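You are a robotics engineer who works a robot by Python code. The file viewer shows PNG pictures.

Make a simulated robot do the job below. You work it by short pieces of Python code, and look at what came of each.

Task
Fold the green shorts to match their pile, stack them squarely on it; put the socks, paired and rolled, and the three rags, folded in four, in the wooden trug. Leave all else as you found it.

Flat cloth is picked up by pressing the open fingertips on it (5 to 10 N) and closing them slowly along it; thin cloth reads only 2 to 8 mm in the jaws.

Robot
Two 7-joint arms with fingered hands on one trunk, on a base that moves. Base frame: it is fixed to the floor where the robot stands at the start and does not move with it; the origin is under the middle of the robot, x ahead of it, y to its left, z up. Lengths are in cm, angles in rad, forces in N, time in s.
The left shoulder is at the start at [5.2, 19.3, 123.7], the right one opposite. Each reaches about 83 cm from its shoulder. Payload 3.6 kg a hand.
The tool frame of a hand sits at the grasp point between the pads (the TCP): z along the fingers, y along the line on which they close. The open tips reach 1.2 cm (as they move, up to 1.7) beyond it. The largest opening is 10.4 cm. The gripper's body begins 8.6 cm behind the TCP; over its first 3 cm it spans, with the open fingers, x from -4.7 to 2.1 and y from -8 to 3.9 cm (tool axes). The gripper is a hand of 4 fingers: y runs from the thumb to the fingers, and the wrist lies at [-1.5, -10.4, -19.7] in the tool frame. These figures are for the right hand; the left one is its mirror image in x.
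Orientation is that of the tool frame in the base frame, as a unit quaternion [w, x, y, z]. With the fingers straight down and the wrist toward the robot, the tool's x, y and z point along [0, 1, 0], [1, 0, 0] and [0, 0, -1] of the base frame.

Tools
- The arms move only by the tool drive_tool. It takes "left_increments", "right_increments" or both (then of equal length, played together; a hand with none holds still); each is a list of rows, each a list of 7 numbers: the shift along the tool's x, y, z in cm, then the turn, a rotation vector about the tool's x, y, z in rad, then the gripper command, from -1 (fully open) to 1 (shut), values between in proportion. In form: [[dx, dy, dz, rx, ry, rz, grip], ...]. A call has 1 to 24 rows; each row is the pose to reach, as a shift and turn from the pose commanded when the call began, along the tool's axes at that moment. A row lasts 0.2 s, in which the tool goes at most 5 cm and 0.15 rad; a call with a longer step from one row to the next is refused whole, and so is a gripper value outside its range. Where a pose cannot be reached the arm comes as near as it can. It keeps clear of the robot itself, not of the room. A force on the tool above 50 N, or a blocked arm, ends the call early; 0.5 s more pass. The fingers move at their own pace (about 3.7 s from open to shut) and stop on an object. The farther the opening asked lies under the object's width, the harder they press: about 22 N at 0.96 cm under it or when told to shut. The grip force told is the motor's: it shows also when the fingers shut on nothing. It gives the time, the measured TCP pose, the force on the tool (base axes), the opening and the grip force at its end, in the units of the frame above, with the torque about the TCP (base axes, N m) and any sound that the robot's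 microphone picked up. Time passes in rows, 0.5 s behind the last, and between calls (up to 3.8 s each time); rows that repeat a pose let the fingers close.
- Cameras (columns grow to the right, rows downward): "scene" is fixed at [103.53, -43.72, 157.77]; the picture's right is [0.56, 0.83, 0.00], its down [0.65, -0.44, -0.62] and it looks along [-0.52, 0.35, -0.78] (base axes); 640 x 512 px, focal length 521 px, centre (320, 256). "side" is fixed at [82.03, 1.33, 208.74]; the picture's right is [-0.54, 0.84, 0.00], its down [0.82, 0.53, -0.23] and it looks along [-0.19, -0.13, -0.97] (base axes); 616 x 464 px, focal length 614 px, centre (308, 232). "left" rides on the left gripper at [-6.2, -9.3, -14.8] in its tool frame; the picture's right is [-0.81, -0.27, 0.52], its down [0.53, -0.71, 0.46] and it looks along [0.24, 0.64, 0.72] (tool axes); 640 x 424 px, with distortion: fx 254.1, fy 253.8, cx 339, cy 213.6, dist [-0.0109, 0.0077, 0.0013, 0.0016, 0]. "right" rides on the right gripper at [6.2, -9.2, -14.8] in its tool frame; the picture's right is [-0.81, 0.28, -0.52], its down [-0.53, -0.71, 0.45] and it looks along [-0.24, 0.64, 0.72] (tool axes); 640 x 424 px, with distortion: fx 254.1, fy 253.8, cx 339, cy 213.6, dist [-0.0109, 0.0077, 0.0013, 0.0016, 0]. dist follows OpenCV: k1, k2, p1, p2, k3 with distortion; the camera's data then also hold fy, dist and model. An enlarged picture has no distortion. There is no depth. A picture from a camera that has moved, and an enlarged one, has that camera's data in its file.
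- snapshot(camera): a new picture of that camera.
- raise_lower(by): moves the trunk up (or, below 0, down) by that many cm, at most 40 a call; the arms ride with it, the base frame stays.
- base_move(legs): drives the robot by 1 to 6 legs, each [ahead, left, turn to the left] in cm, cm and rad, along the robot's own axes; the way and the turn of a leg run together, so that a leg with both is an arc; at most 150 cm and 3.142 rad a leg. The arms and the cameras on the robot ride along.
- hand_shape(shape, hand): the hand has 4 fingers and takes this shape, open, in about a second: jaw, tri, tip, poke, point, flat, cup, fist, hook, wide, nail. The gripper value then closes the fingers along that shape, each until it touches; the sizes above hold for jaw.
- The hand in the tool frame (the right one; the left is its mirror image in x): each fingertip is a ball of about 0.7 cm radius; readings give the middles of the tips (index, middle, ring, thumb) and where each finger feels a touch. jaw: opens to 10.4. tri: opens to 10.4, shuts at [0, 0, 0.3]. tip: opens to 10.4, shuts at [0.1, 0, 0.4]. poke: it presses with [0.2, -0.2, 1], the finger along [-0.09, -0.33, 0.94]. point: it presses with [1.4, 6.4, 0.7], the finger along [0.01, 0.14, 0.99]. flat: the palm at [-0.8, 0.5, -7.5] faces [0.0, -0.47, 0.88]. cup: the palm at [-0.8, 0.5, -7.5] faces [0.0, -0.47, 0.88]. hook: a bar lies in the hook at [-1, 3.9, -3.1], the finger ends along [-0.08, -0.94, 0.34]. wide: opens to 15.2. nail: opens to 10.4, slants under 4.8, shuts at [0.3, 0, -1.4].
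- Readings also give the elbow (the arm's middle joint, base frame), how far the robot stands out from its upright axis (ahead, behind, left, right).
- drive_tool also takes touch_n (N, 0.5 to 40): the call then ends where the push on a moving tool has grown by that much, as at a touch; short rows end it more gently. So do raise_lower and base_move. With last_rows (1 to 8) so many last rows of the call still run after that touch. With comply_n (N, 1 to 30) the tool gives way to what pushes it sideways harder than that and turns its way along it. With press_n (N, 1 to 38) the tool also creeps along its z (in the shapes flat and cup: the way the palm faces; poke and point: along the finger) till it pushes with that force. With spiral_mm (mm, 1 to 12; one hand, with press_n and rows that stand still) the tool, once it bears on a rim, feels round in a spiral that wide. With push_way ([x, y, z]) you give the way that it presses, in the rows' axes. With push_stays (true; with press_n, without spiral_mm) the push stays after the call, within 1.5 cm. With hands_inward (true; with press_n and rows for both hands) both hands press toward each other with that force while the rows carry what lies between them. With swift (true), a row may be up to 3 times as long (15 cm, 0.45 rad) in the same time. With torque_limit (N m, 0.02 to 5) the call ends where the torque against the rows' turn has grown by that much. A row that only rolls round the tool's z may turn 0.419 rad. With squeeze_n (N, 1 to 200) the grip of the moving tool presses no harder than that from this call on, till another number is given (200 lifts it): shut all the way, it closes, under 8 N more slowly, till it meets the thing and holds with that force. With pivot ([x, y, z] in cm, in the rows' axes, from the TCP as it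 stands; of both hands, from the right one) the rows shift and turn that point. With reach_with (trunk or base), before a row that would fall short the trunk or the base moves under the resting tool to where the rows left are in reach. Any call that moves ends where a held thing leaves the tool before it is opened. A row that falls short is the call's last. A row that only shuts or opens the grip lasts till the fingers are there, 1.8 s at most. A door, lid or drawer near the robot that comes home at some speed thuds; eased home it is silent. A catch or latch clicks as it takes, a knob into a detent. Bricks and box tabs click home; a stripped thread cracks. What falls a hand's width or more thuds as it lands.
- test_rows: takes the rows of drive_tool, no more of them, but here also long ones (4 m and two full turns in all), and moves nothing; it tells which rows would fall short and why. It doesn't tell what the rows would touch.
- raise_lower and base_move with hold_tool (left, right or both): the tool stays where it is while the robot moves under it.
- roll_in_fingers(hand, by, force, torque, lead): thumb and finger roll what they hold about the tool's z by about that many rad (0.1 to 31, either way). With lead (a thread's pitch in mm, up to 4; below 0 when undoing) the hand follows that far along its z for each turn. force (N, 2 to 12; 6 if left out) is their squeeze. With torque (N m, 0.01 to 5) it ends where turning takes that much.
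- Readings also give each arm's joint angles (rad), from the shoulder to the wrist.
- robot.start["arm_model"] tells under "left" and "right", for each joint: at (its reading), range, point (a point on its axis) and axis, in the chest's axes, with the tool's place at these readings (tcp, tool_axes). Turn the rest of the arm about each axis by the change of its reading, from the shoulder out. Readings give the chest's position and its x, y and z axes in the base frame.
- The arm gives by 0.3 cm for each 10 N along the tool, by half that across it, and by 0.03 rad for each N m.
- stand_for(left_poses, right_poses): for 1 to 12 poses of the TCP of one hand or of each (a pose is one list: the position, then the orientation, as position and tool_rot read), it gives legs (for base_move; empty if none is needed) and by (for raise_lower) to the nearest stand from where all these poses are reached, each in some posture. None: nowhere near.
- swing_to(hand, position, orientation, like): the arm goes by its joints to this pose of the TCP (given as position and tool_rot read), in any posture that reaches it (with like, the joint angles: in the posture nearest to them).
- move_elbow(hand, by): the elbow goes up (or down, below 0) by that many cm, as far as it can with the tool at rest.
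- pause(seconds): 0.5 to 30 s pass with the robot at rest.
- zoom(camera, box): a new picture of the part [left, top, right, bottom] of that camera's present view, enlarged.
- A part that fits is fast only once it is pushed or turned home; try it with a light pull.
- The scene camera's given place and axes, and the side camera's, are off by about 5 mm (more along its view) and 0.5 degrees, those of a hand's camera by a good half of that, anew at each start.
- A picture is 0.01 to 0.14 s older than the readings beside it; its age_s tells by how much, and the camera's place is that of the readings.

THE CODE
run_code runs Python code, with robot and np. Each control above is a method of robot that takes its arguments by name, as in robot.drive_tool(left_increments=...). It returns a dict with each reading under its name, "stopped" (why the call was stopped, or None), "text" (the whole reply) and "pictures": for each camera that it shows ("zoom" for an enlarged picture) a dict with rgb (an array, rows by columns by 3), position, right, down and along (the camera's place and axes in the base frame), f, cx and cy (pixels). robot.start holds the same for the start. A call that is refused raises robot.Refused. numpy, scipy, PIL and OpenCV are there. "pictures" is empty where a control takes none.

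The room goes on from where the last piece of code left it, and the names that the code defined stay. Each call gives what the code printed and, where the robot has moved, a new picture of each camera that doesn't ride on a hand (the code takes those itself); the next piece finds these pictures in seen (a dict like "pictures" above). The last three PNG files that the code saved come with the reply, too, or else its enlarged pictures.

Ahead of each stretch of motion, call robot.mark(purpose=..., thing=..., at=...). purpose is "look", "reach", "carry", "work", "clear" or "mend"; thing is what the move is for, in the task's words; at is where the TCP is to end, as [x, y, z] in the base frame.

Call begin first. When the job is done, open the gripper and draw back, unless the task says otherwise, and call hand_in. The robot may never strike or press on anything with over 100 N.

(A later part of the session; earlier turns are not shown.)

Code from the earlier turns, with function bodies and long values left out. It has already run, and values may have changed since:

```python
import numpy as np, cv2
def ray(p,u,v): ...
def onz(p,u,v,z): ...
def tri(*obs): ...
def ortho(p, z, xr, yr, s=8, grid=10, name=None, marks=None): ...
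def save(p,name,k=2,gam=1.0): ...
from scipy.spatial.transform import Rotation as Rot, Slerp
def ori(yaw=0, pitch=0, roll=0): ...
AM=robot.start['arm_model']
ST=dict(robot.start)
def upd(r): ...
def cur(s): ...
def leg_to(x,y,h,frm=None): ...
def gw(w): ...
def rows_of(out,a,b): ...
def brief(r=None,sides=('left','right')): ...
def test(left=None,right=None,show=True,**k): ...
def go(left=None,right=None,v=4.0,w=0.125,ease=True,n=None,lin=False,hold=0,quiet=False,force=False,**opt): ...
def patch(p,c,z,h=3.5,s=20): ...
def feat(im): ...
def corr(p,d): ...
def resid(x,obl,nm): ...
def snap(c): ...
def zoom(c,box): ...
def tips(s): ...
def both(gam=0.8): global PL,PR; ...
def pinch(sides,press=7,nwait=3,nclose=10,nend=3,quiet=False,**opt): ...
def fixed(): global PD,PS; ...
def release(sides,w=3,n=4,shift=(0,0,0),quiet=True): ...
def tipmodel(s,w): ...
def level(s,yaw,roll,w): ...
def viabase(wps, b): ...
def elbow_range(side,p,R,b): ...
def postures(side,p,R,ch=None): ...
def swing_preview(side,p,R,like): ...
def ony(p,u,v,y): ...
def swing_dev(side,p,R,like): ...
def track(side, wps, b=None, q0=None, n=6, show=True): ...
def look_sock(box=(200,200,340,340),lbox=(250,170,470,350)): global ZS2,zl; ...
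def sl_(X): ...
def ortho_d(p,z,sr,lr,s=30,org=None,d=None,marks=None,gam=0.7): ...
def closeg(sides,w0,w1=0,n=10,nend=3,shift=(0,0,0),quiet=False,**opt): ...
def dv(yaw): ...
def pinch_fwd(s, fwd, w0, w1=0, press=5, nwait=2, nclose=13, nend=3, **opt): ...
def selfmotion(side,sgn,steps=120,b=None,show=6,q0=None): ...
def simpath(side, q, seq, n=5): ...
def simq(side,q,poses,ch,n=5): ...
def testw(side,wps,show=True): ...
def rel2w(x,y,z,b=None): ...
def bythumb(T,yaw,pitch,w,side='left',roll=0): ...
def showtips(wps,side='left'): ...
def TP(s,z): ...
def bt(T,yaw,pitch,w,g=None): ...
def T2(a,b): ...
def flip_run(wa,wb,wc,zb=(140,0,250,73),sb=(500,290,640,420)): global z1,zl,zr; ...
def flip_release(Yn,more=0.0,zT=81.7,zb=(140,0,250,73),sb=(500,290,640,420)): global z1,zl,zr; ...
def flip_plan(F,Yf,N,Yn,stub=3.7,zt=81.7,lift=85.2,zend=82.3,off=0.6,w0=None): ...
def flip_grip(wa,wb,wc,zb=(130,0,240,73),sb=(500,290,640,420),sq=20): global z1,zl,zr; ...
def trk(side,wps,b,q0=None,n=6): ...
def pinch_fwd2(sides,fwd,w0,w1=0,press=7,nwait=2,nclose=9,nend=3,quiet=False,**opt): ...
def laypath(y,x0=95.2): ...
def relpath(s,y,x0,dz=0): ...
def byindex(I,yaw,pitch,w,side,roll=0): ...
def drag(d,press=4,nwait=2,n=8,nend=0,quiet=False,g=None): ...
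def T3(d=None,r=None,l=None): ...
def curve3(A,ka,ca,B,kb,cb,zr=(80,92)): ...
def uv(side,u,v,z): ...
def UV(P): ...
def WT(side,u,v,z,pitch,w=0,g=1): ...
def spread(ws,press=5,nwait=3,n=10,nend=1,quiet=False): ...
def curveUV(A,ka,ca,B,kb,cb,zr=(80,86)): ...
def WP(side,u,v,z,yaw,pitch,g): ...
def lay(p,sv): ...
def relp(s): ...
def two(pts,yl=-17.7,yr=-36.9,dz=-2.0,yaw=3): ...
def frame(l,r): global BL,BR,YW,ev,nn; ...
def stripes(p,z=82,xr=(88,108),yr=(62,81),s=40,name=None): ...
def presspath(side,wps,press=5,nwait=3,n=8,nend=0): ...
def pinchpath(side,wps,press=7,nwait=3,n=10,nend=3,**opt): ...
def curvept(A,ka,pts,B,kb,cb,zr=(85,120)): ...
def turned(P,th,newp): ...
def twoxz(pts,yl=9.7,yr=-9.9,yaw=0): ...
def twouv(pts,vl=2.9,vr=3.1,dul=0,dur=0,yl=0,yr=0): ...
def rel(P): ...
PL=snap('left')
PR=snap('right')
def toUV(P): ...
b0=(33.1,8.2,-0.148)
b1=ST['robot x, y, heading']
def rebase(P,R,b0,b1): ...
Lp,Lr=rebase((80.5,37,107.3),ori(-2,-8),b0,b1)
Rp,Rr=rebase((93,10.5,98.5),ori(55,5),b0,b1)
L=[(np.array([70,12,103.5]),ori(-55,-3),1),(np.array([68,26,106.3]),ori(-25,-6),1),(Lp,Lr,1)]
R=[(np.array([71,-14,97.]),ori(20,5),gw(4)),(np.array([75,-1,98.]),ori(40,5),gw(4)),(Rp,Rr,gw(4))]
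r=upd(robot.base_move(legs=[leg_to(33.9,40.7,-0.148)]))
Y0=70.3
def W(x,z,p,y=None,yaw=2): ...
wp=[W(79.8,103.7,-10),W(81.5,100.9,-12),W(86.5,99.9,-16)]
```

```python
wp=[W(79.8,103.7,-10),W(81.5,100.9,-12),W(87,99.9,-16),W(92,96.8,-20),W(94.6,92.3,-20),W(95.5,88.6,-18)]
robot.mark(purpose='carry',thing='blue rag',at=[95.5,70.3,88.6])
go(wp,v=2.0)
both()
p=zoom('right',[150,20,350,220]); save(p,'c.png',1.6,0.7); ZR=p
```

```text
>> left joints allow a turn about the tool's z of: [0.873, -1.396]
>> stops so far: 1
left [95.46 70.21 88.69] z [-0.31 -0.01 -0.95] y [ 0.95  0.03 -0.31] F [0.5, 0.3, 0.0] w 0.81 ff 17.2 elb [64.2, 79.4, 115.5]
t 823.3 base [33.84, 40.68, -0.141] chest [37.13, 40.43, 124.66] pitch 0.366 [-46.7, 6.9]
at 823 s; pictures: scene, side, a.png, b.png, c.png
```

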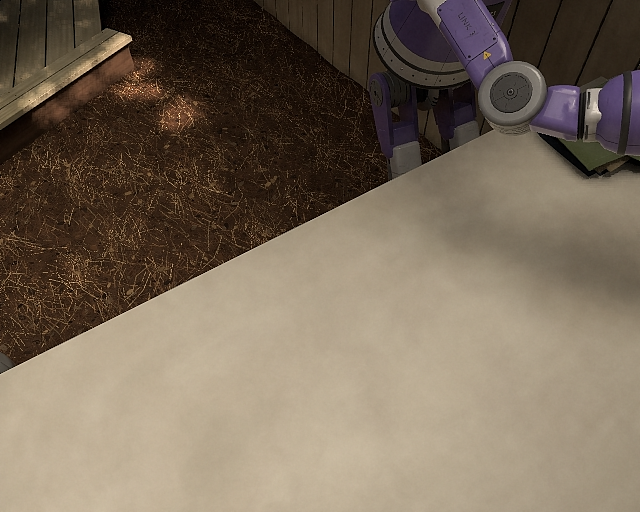

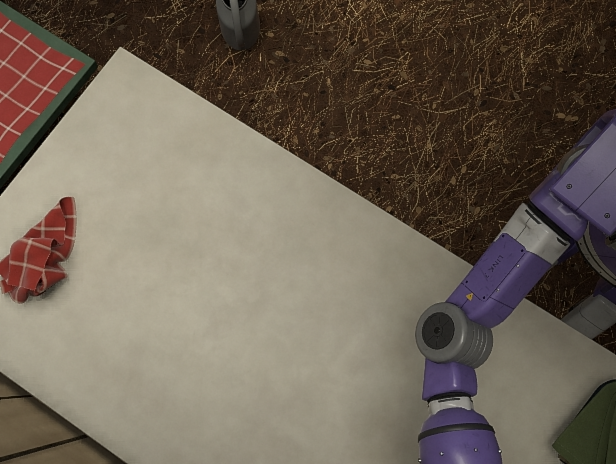

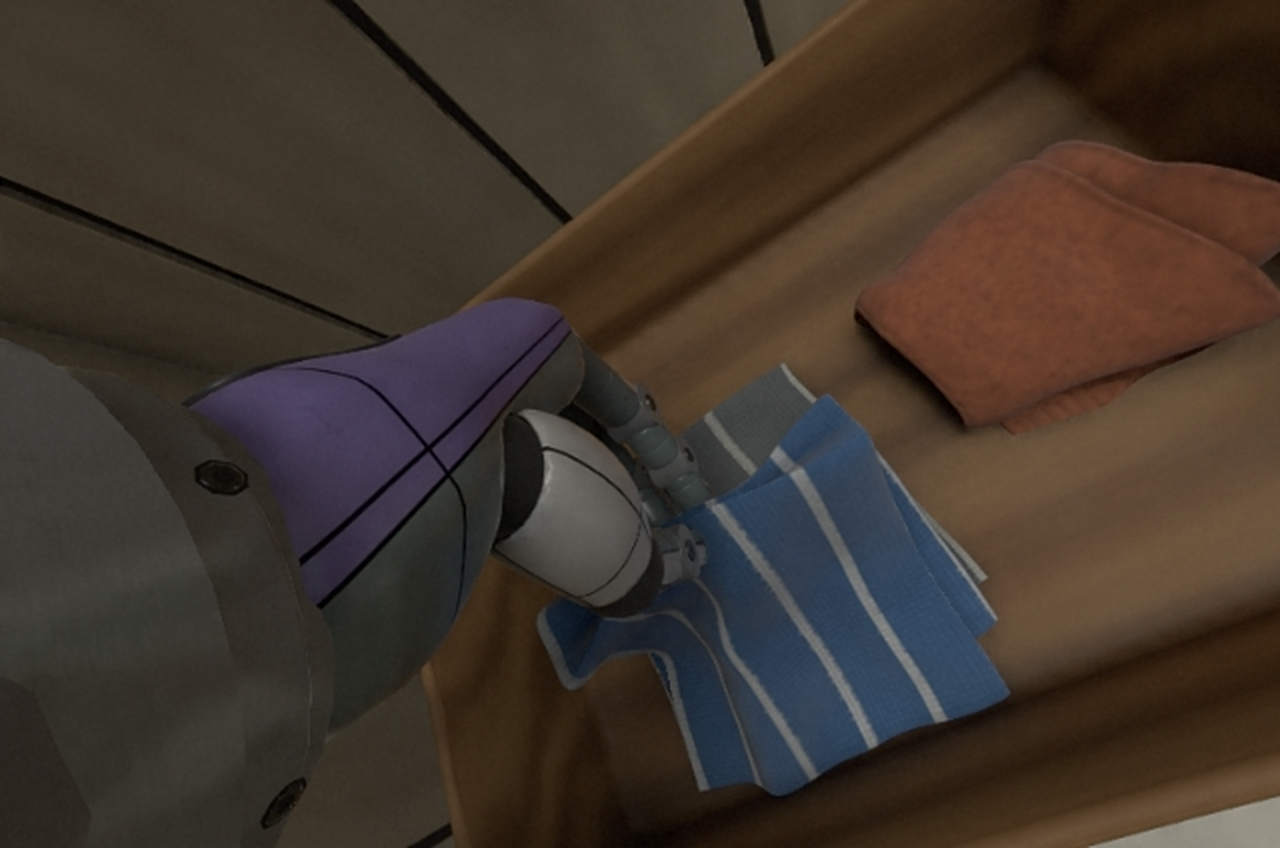

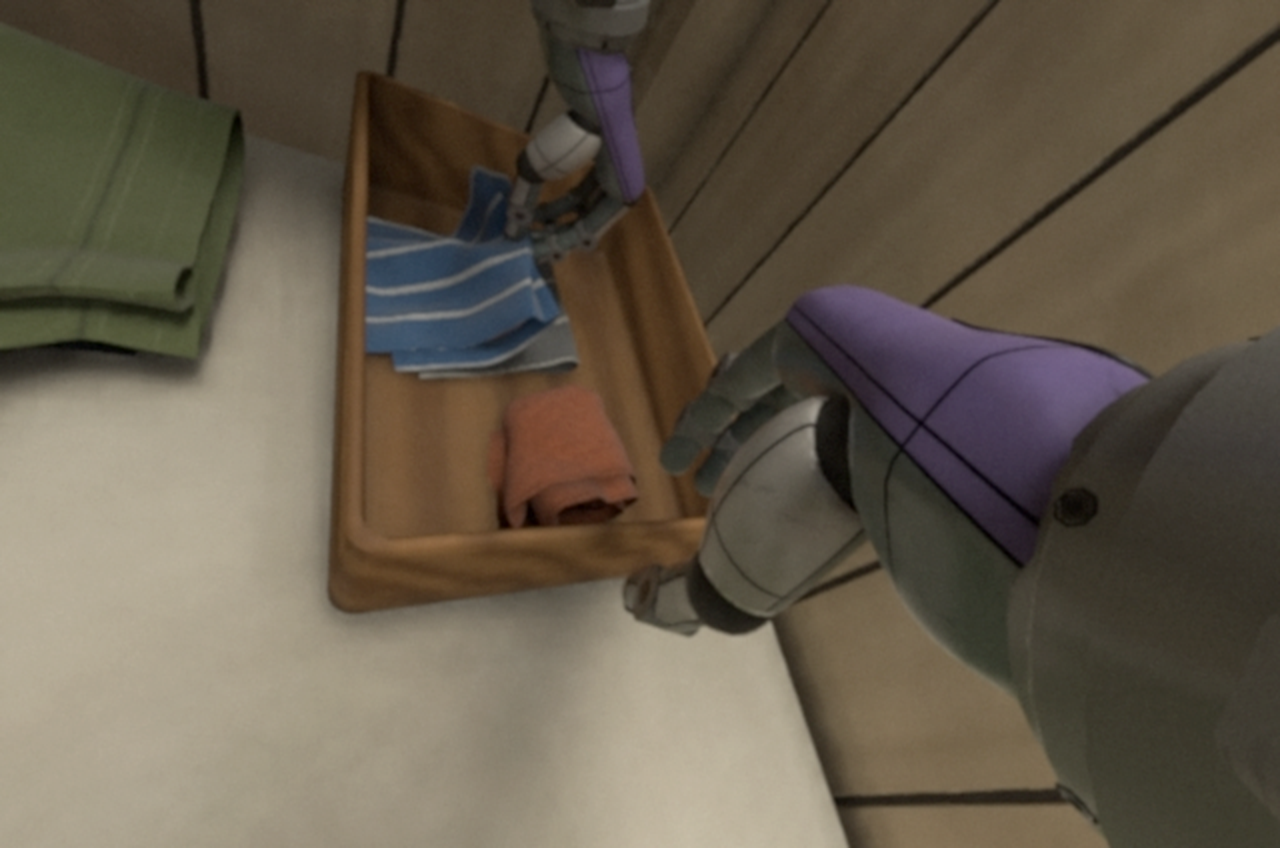

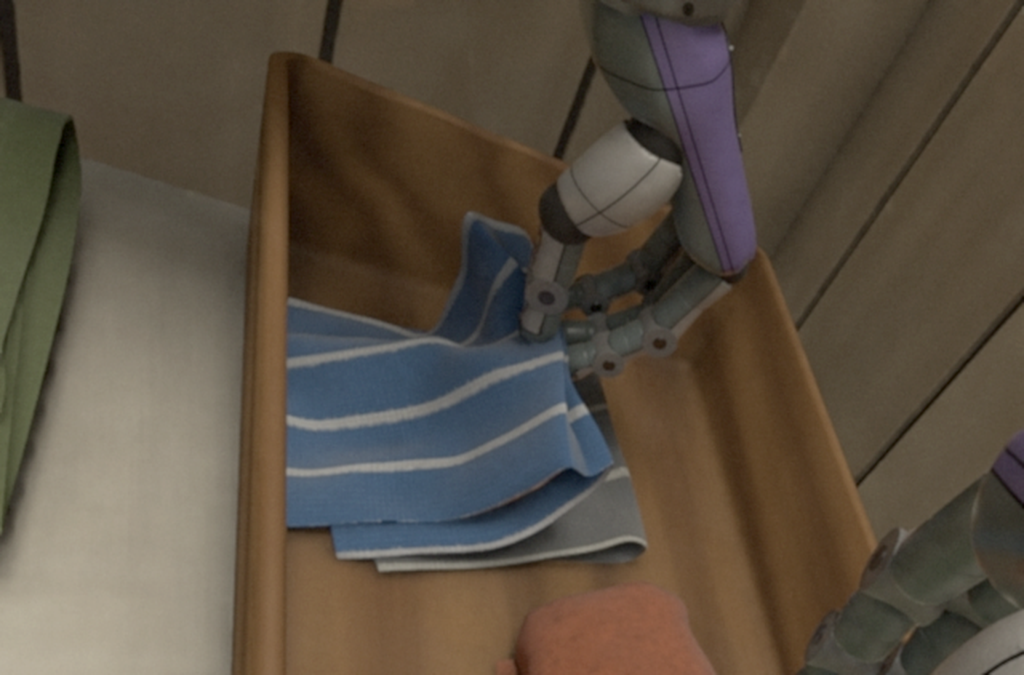

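```python
print('lower corner',tri((PL,997/2,620/2),(ZR,335/1.6,558/1.6)))
print('grey corner',tri((PL,987/2,578/2),(ZR,378/1.6,571/1.6)))
print('grey fold',tri((PL,783/2,364/2),(ZR,645/1.6,548/1.6)))
print('blue fold',tri((PL,828/2,396/2),(ZR,612/1.6,462/1.6)))
for z in (81.5,82.5,83.5): print(z,onz(PL,1010/2,692/2,z).round(1),onz(PL,700/2,790/2,z).round(1),onz(PL,780/2,795/2,z).round(1))
```

```text
lower corner (array([88.01, 62.51, 80.81]), [0.0, 0.0])
grey corner (array([89.55, 61.95, 80.98]), [0.02, 0.02])
grey fold (array([101.86,  64.42,  81.97]), [0.01, 0.01])
blue fold (array([97.28, 63.56, 88.26]), [0.05, 0.05])
81.5 [85.8 63.6 81.5] [86.5 77.2 81.5] [85.3 73.7 81.5]
82.5 [86.  63.6 82.5] [86.7 76.6 82.5] [85.5 73.3 82.5]
83.5 [86.3 63.6 83.5] [86.9 76.1 83.5] [85.8 72.9 83.5]
at 823 s; pictures: none, as the robot has not moved
```

```python
wp=[W(98.5,86.5,-14),W(101.1,84.2,-8)]
robot.mark(purpose='carry',thing='blue rag',at=[101.1,70.3,84.2])
go(wp,v=1.5)
both()
p=zoom('right',[150,60,350,220]); save(p,'c.png',1.6,0.7); ZR=p
```

```text
>> left joints allow a turn about the tool's z of: [0.524, -1.047]
>> stops so far: 1
left [101.14  70.32  84.22] z [-0.14  0.   -0.99] y [ 0.99  0.04 -0.14] F [-0.1, 0.7, -0.2] w 0.81 ff 17.1 elb [66.0, 75.7, 112.9]
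t 825.0 base [33.84, 40.68, -0.141] chest [37.14, 40.42, 124.66] pitch 0.366 [-46.7, 6.9]
at 825 s; pictures: scene, side, a.png, b.png, c.png
```

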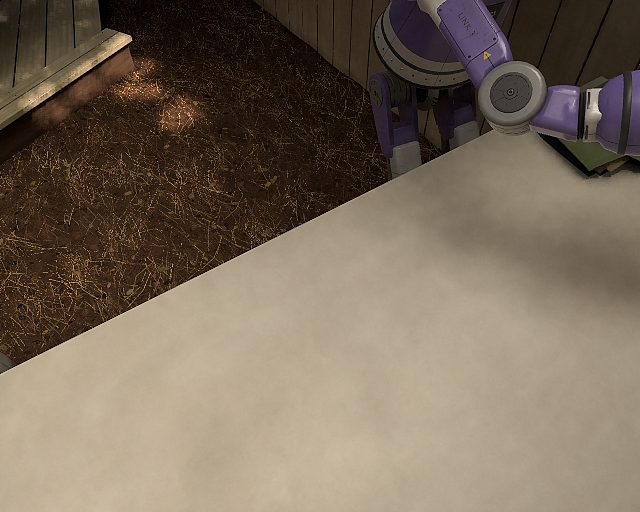

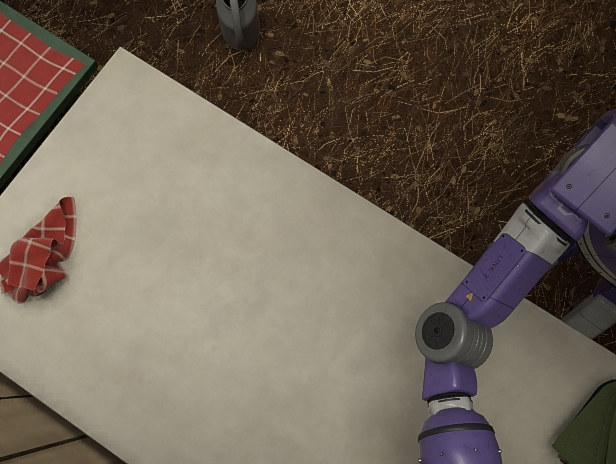

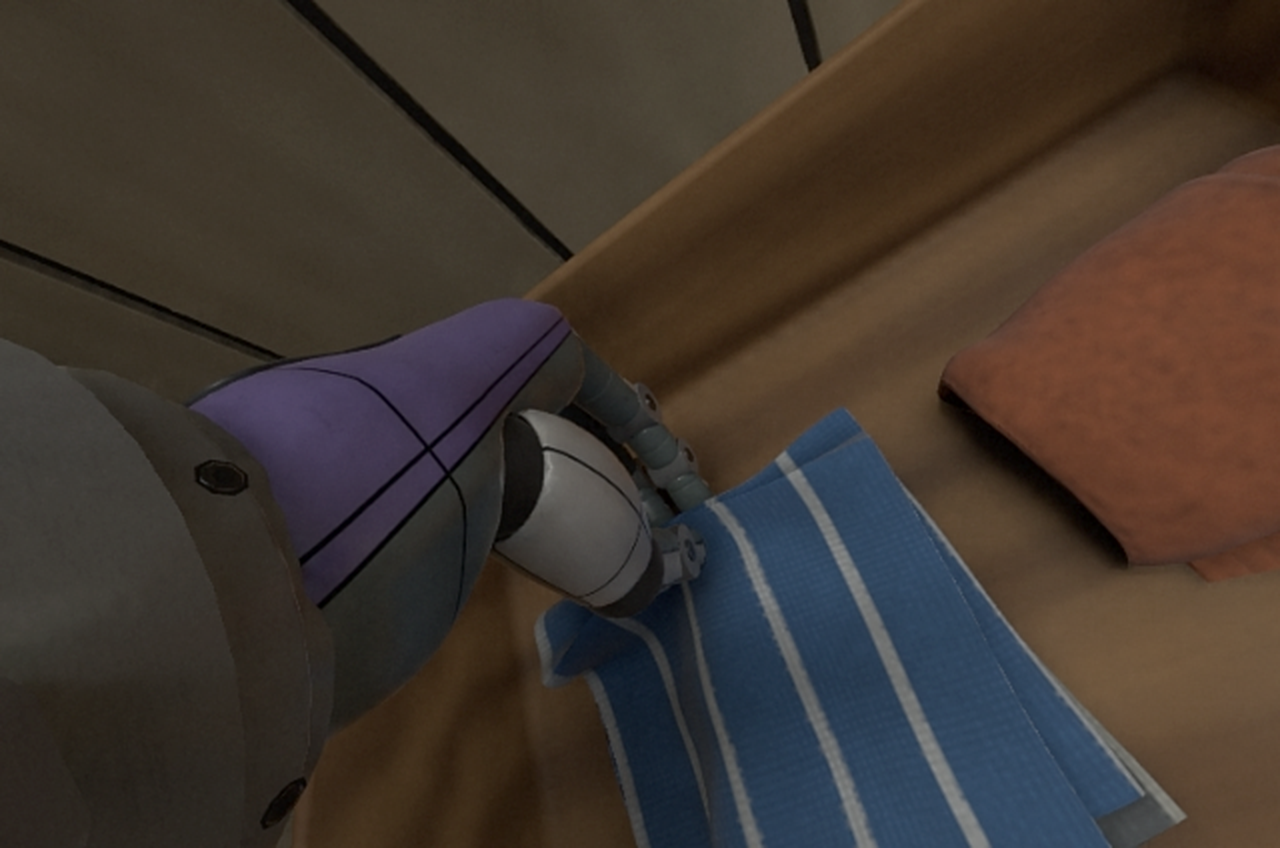

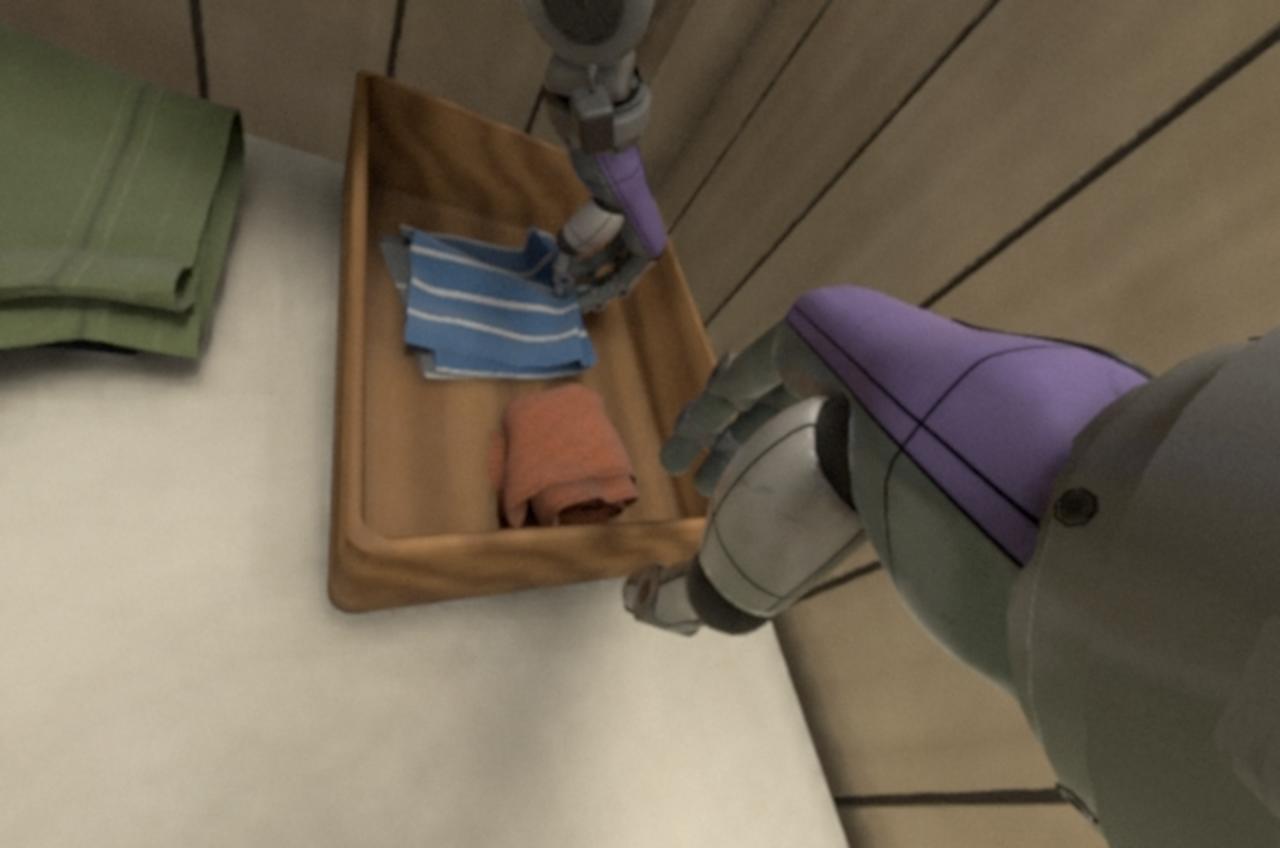

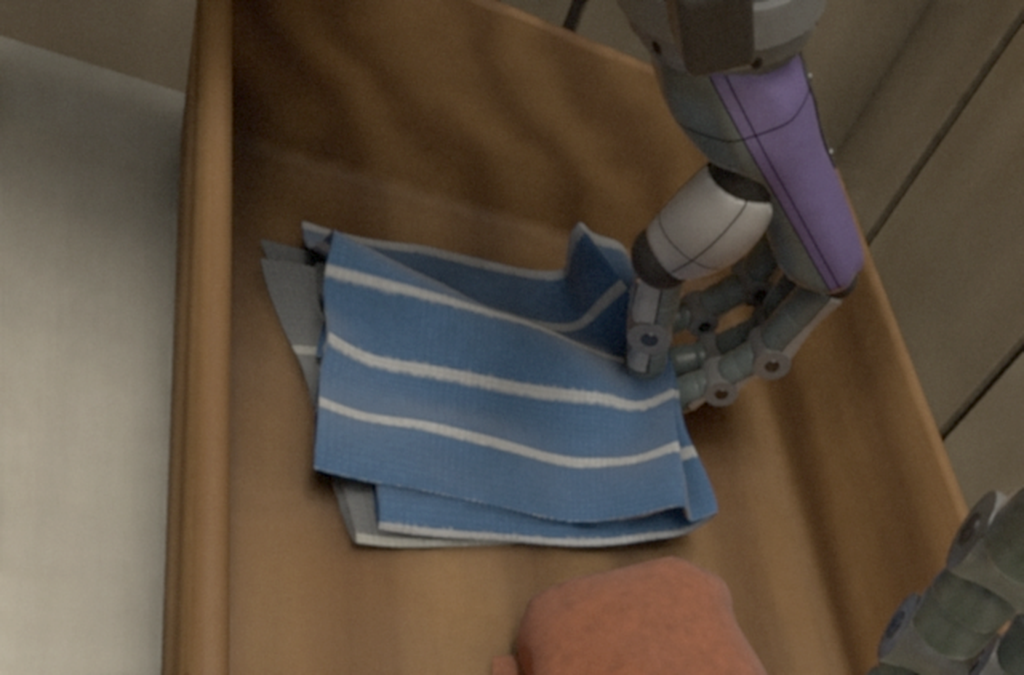

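```python
robot.mark(purpose='clear',thing='blue rag',at=[94,66,100])
release(['left'],w=2.8,n=4,shift=(0.3,0,0.2))
go([(np.array([100.6,70.2,88]),ori(2,-8),gw(3)),(np.array([97.8,69.3,94]),ori(2,-8),gw(3.5)),(np.array([94,66,100]),ori(0,-8),gw(4))],v=3)
both()
p=zoom('right',[150,60,350,220]); save(p,'c.png',1.6,0.7); ZR=p
```

```text
>> left joints allow a turn about the tool's z of: [1.571, -2.094]
>> stops so far: 1
left [ 93.87  66.03 100.08] z [-0.14 -0.   -0.99] y [ 0.99  0.   -0.14] F [0.2, 0.5, -0.2] w 4.01 ff 0.1 elb [61.7, 82.9, 119.2]
t 828.6 base [33.84, 40.68, -0.141] chest [37.14, 40.42, 124.67] pitch 0.366 [-46.7, 6.9]
at 829 s; pictures: scene, side, a.png, b.png, c.png
```

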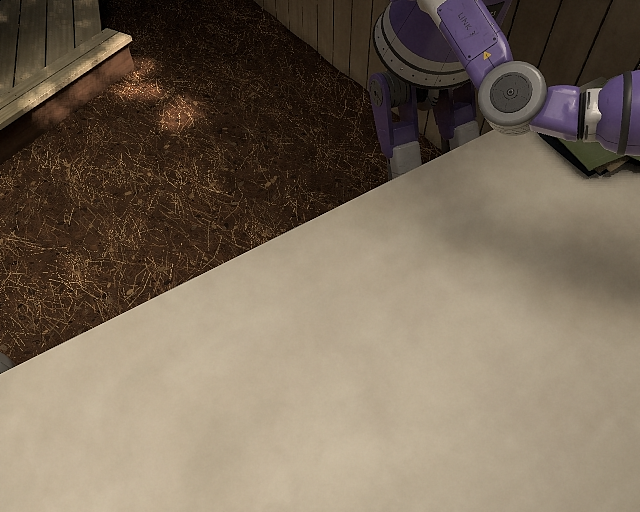

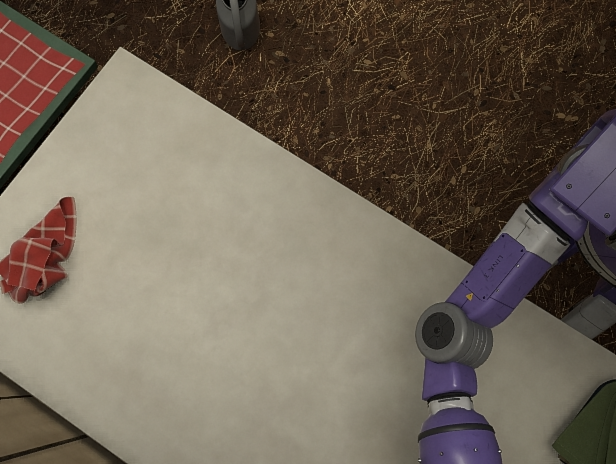

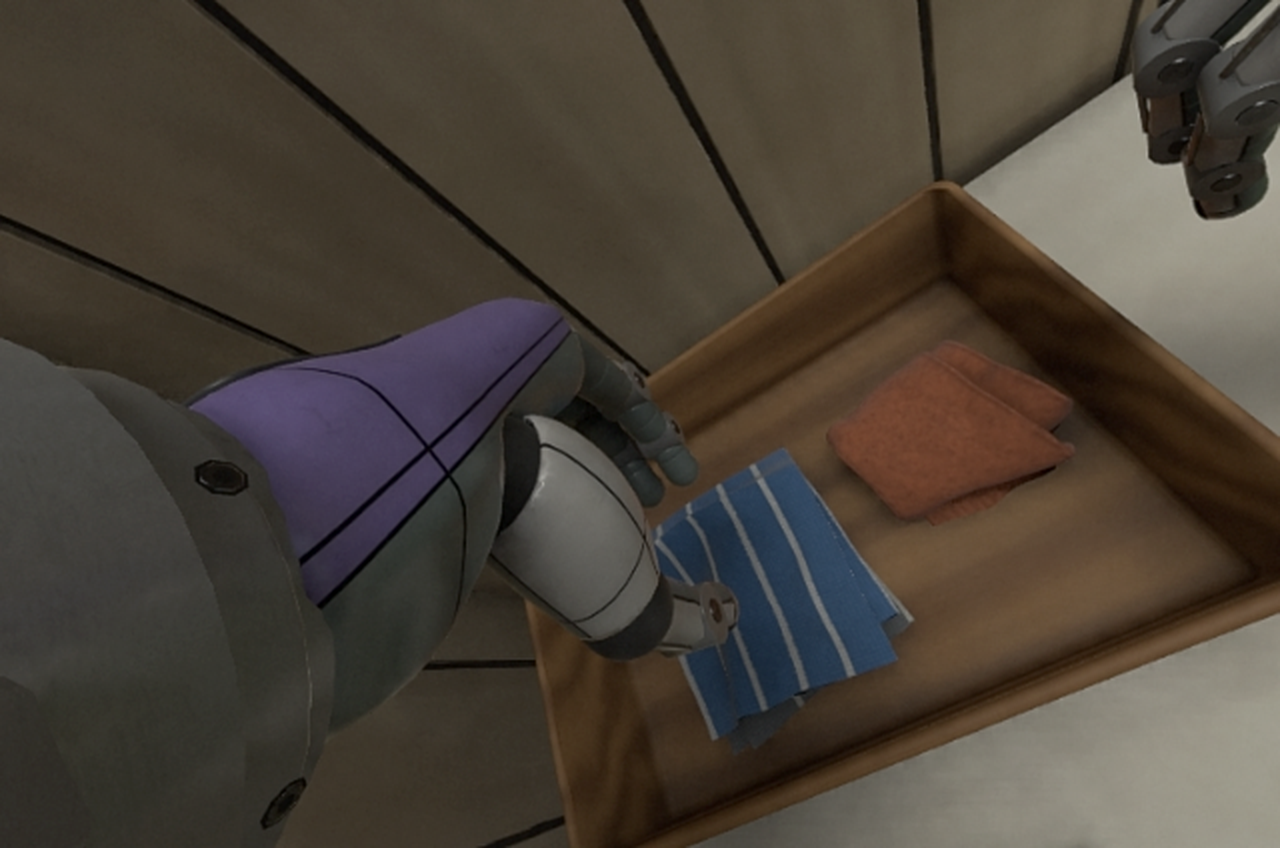

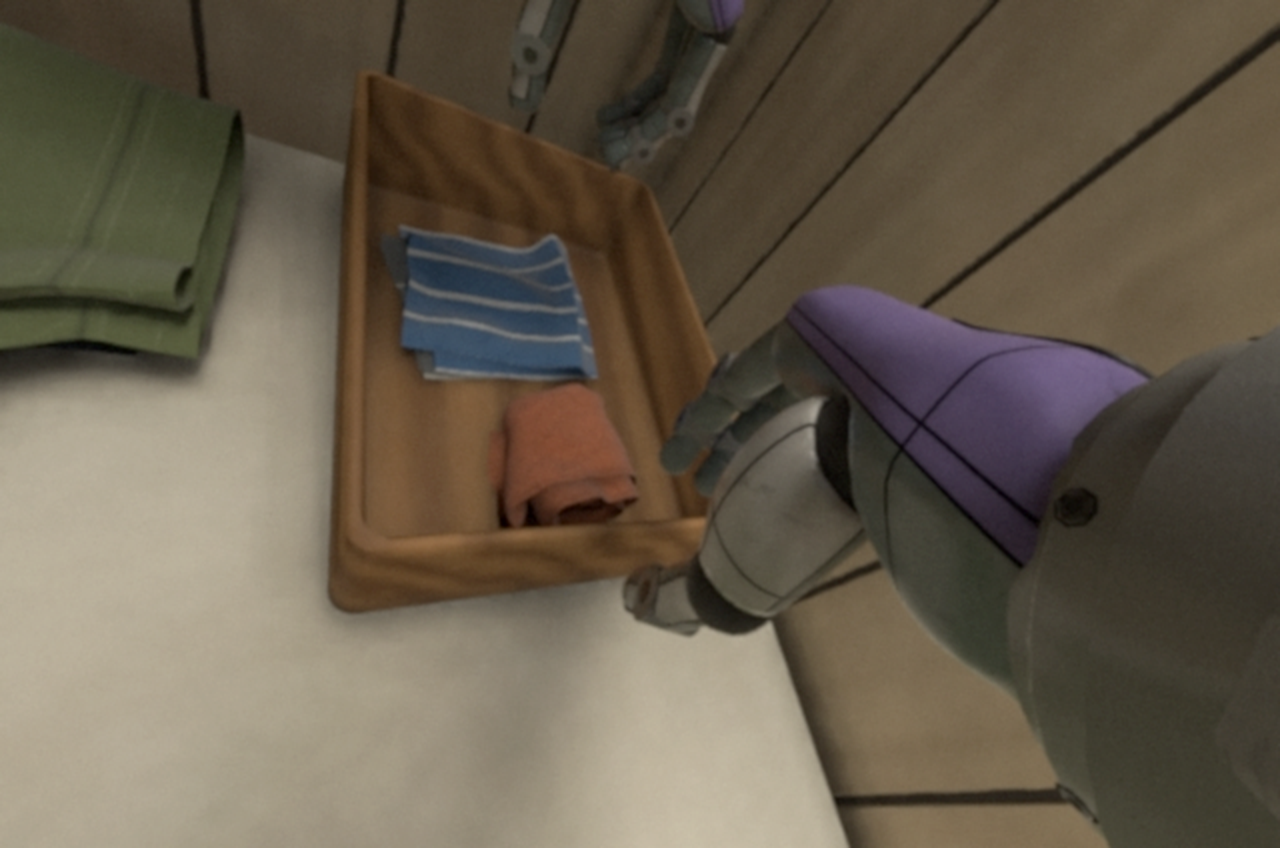

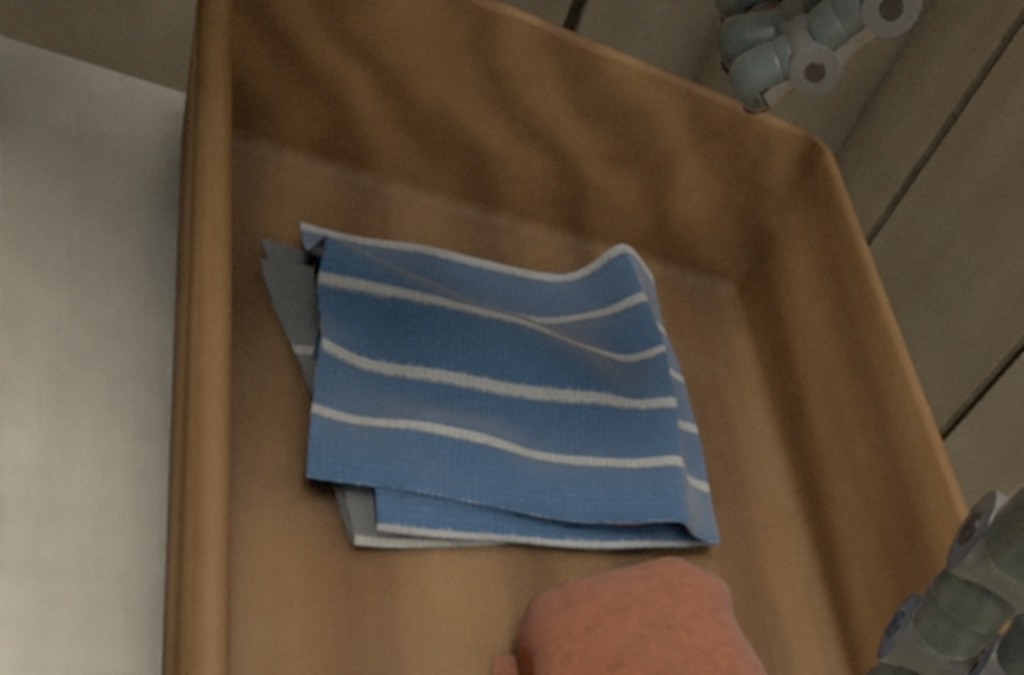

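```python
ZL=zoom('left',[300,210,480,390]); save(ZL,'a.png',1.6,0.6)
ZR=zoom('right',[175,100,315,200]); save(ZR,'b.png',1.6,0.6)
print(ZL['rgb'].shape,ZR['rgb'].shape)
```

```text
(422, 640, 3) (422, 640, 3)
at 829 s; pictures: a.png, b.png
```

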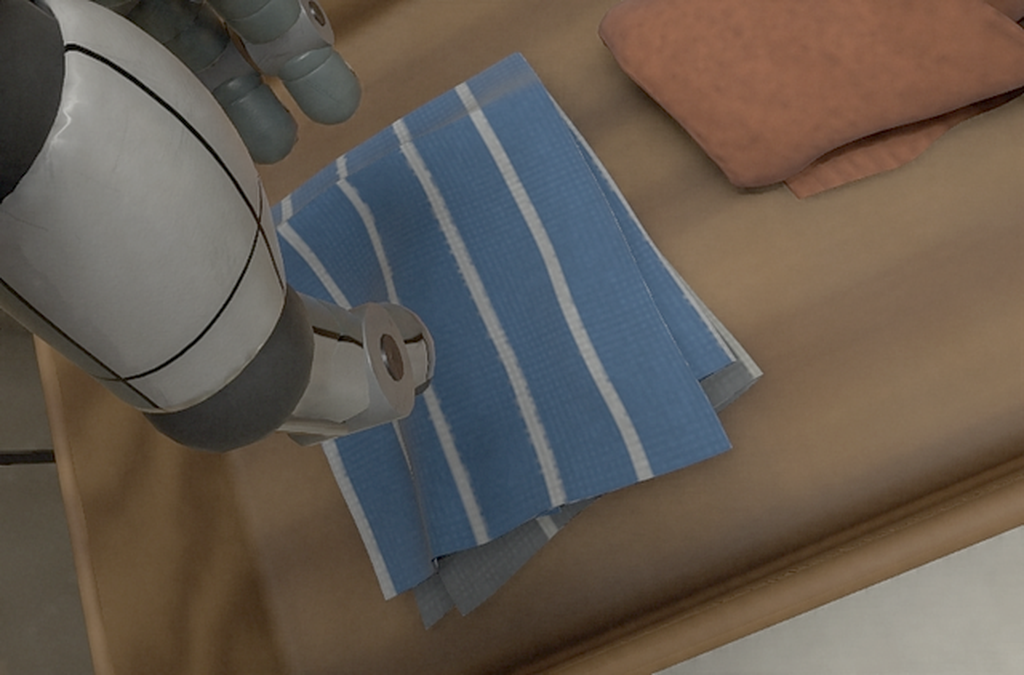

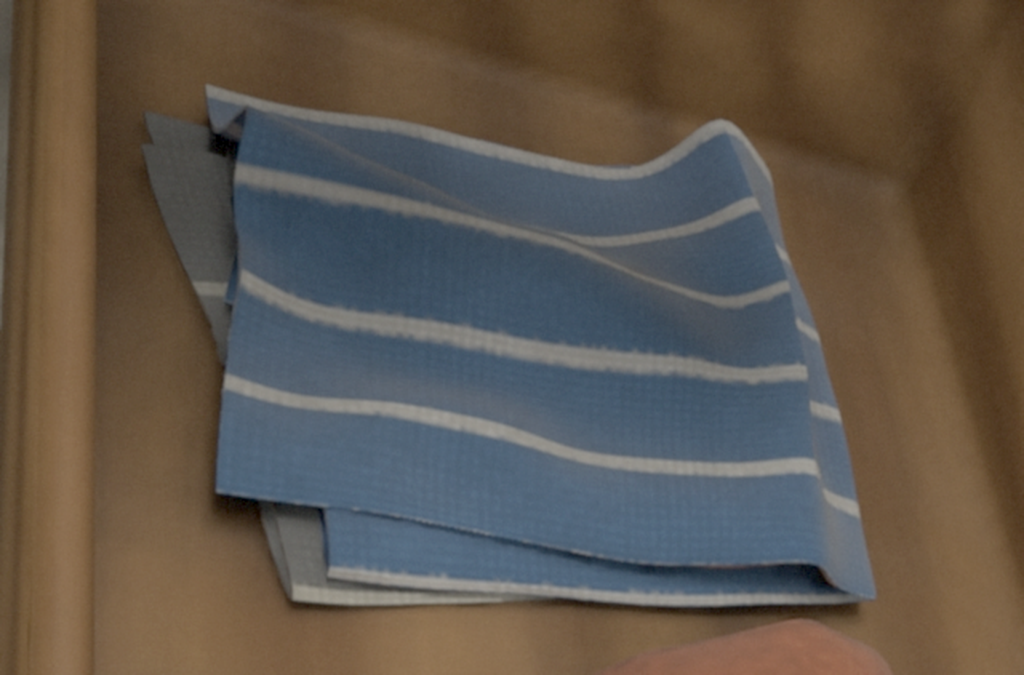

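```python
k=1.6
for nm,a,b in [('up fold-side corner',(731,449),(218,492)),('low corner',(738,362),(329,579)),('grey corner',(762,374),(293,601)),('s1 end',(646,478),(224,381)),('s2 end',(559,504),(241,277)),('s3 end',(482,541),(235,175)),('ridge end',(434,560),(247,109)),('up hem corner',(385,600),(206,85)),('grey L1',(428,629),(146,113)),('grey L2',(464,615),(143,147)),('fold R',(520,53),(874,597)),('s1 fold',(470,108),(815,467)),('s2 fold',(405,146),(806,373)),('s3 fold',(342,181),(788,286)),('s4 fold',(283,228),(756,203)),('grey stripe',(553,537),(195,288))]:
    print(nm,tri((ZL,a[0]/k,a[1]/k),(ZR,b[0]/k,b[1]/k)))
```

```text
up fold-side corner (array([88.3 , 63.8 , 82.01]), [0.05, 0.05])
low corner (array([90.43, 62.31, 81.44]), [0.07, 0.07])
grey corner (array([89.82, 61.89, 81.08]), [0.02, 0.02])
s1 end (array([88.48, 66.48, 82.42]), [0.0, 0.0])
s2 end (array([88.83, 69.27, 82.78]), [0.01, 0.01])
s3 end (array([88.76, 72.  , 83.18]), [0.01, 0.01])
ridge end (array([88.88, 73.47, 83.86]), [0.06, 0.06])
up hem corner (array([88.52, 76.63, 81.65]), [0.03, 0.03])
grey L1 (array([87.28, 75.7 , 81.16]), [0.06, 0.06])
grey L2 (array([87.19, 74.19, 81.43]), [0.03, 0.03])
fold R (array([103.42,  63.37,  81.86]), [0.08, 0.08])
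s1 fold (array([101.55,  65.82,  83.69]), [0.04, 0.04])
s2 fold (array([101.52,  68.56,  84.15]), [0.09, 0.09])
s3 fold (array([101.45,  71.31,  84.45]), [0.07, 0.07])
s4 fold (array([101.07,  74.26,  84.43]), [0.1, 0.1])
grey stripe (array([88.19, 70.4 , 81.07]), [0.05, 0.05])
at 829 s; pictures: none, as the robot has not moved
```

```python
ZD=zoom('side',[0,190,120,310]); save(ZD,'a.png',2,0.7)
im=ortho(ZD,81,(74,106),(-72,-48),s=36,grid=2); save(im,'b.png',1,0.7)
for s in('left','right'): print(s,cur(s)[0],ST[s+'_joint angles'])
print(np.array(AM['left']['range']).round(2).tolist()); print(np.array(AM['right']['range']).round(2).tolist())
```

```text
left [ 93.87  66.03 100.08] [1.593, 1.08, -1.196, 1.634, 1.094, -1.251, 0.705]
right [93.96 43.76 98.65] [1.443, 0.051, -0.878, 1.14, 1.04, -1.169, -0.33]
[[-1.15, 2.97], [-0.4, 2.57], [-2.57, 2.57], [0.03, 2.51], [-2.86, 2.86], [-2.01, 2.01], [-3.0, 3.0]]
[[-1.15, 2.97], [-0.4, 2.57], [-2.57, 2.57], [0.03, 2.51], [-2.86, 2.86], [-2.01, 2.01], [-3.0, 3.0]]
at 829 s; pictures: a.png, b.png
```

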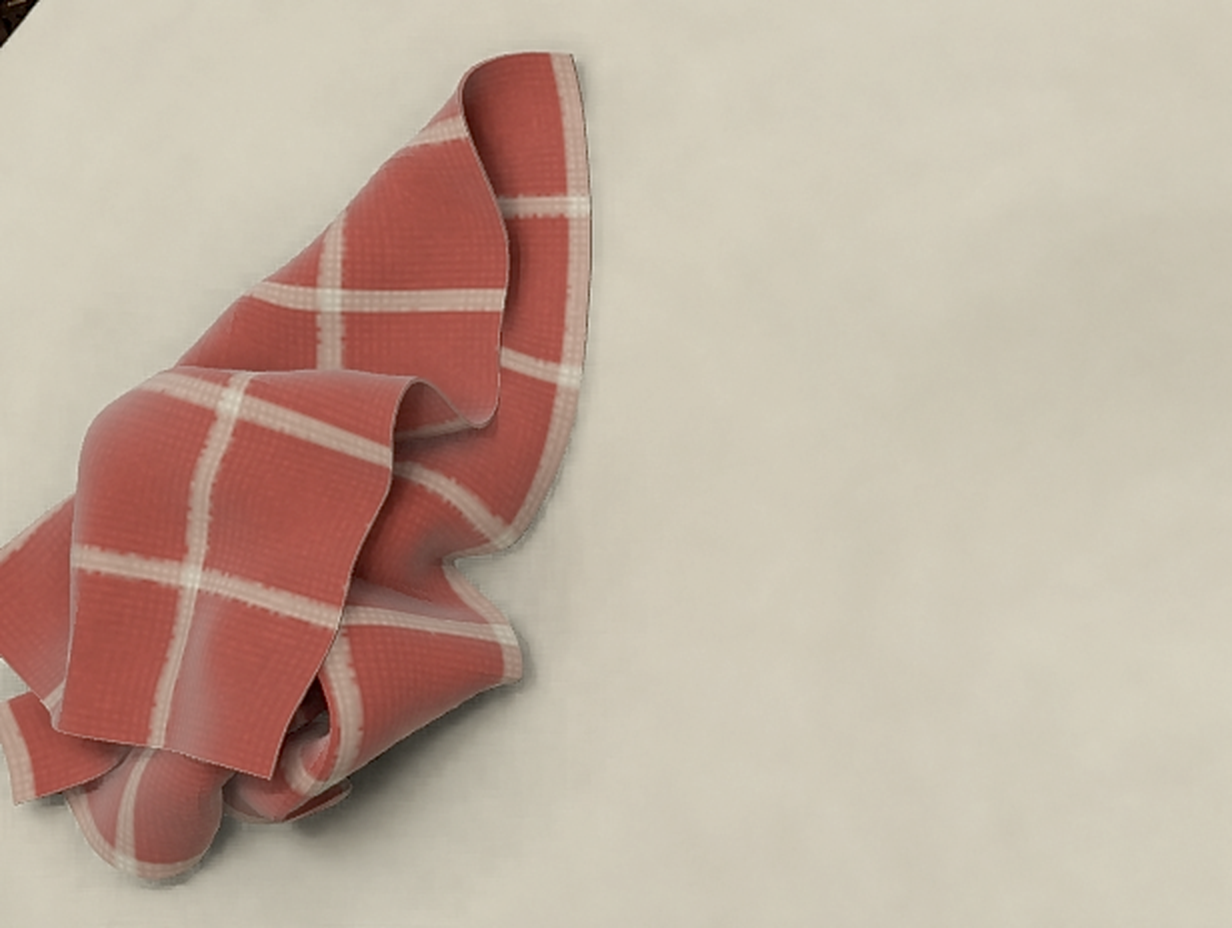

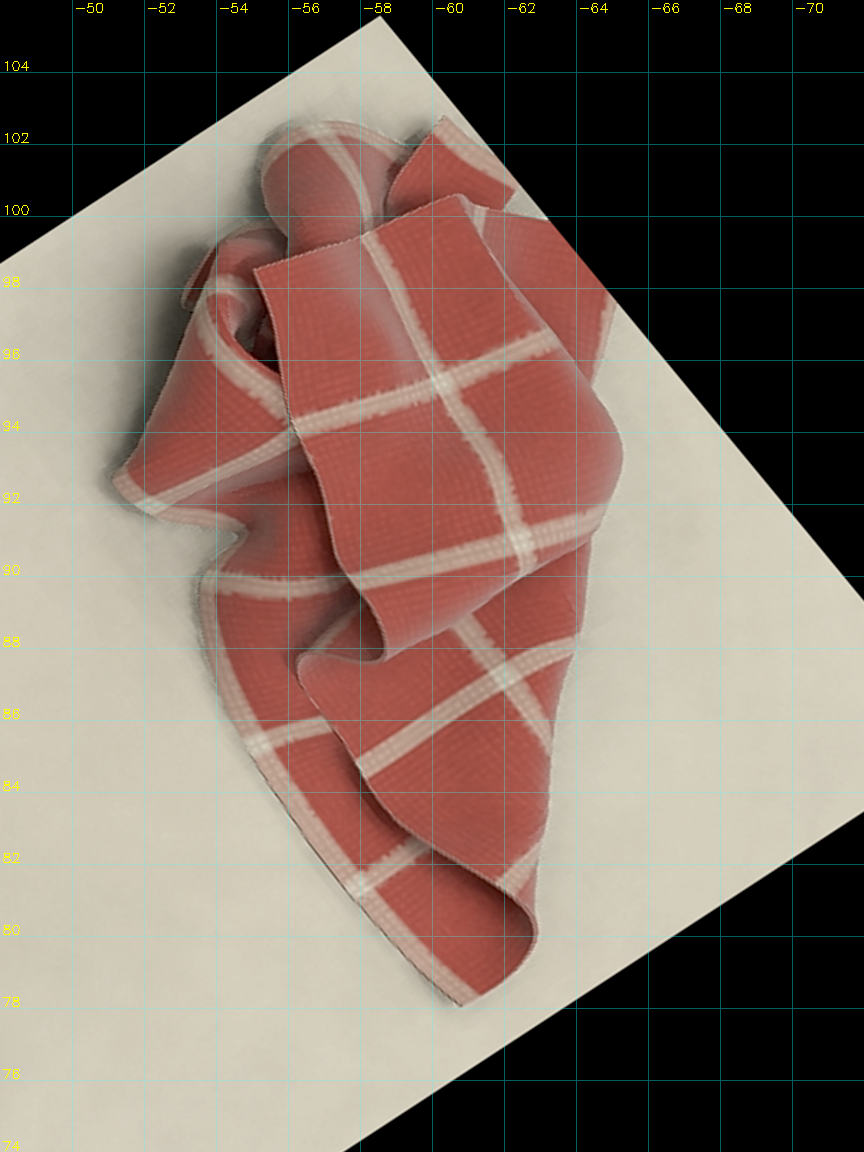

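```python
print({k:v for k,v in ST.items() if 'stand' in k or 'robot' in k or 'chest' in k or 'trunk' in k})
def quat(R): q=R.as_quat(); return [float(q[3]),float(q[0]),float(q[1]),float(q[2])]
Lp=[95.5,-55,84]+quat(ori(-72,42)); Rp=[82,-61,83]+quat(ori(-35,42))
r=robot.stand_for(left_poses=[Lp],right_poses=[Rp]); print(r['text'])
```

```text
{'trunk travel left (down, up)': [-46.7, 6.9], 'robot x, y, heading': [33.84, 40.68, -0.141], 'stands out': [65.0, 26.0, 52.0, 26.0], 'chest position': [37.14, 40.42, 124.67], 'chest axes': [[0.9244, -0.1322, -0.3579], [0.1416, 0.9899, 0.0001], [0.3543, -0.0507, 0.9338]]}
legs: [[15.0, -67.5, 0.0], [0.0, 0.0, -0.262]]
by: -10.0
at 829 s; pictures: scene, side
```

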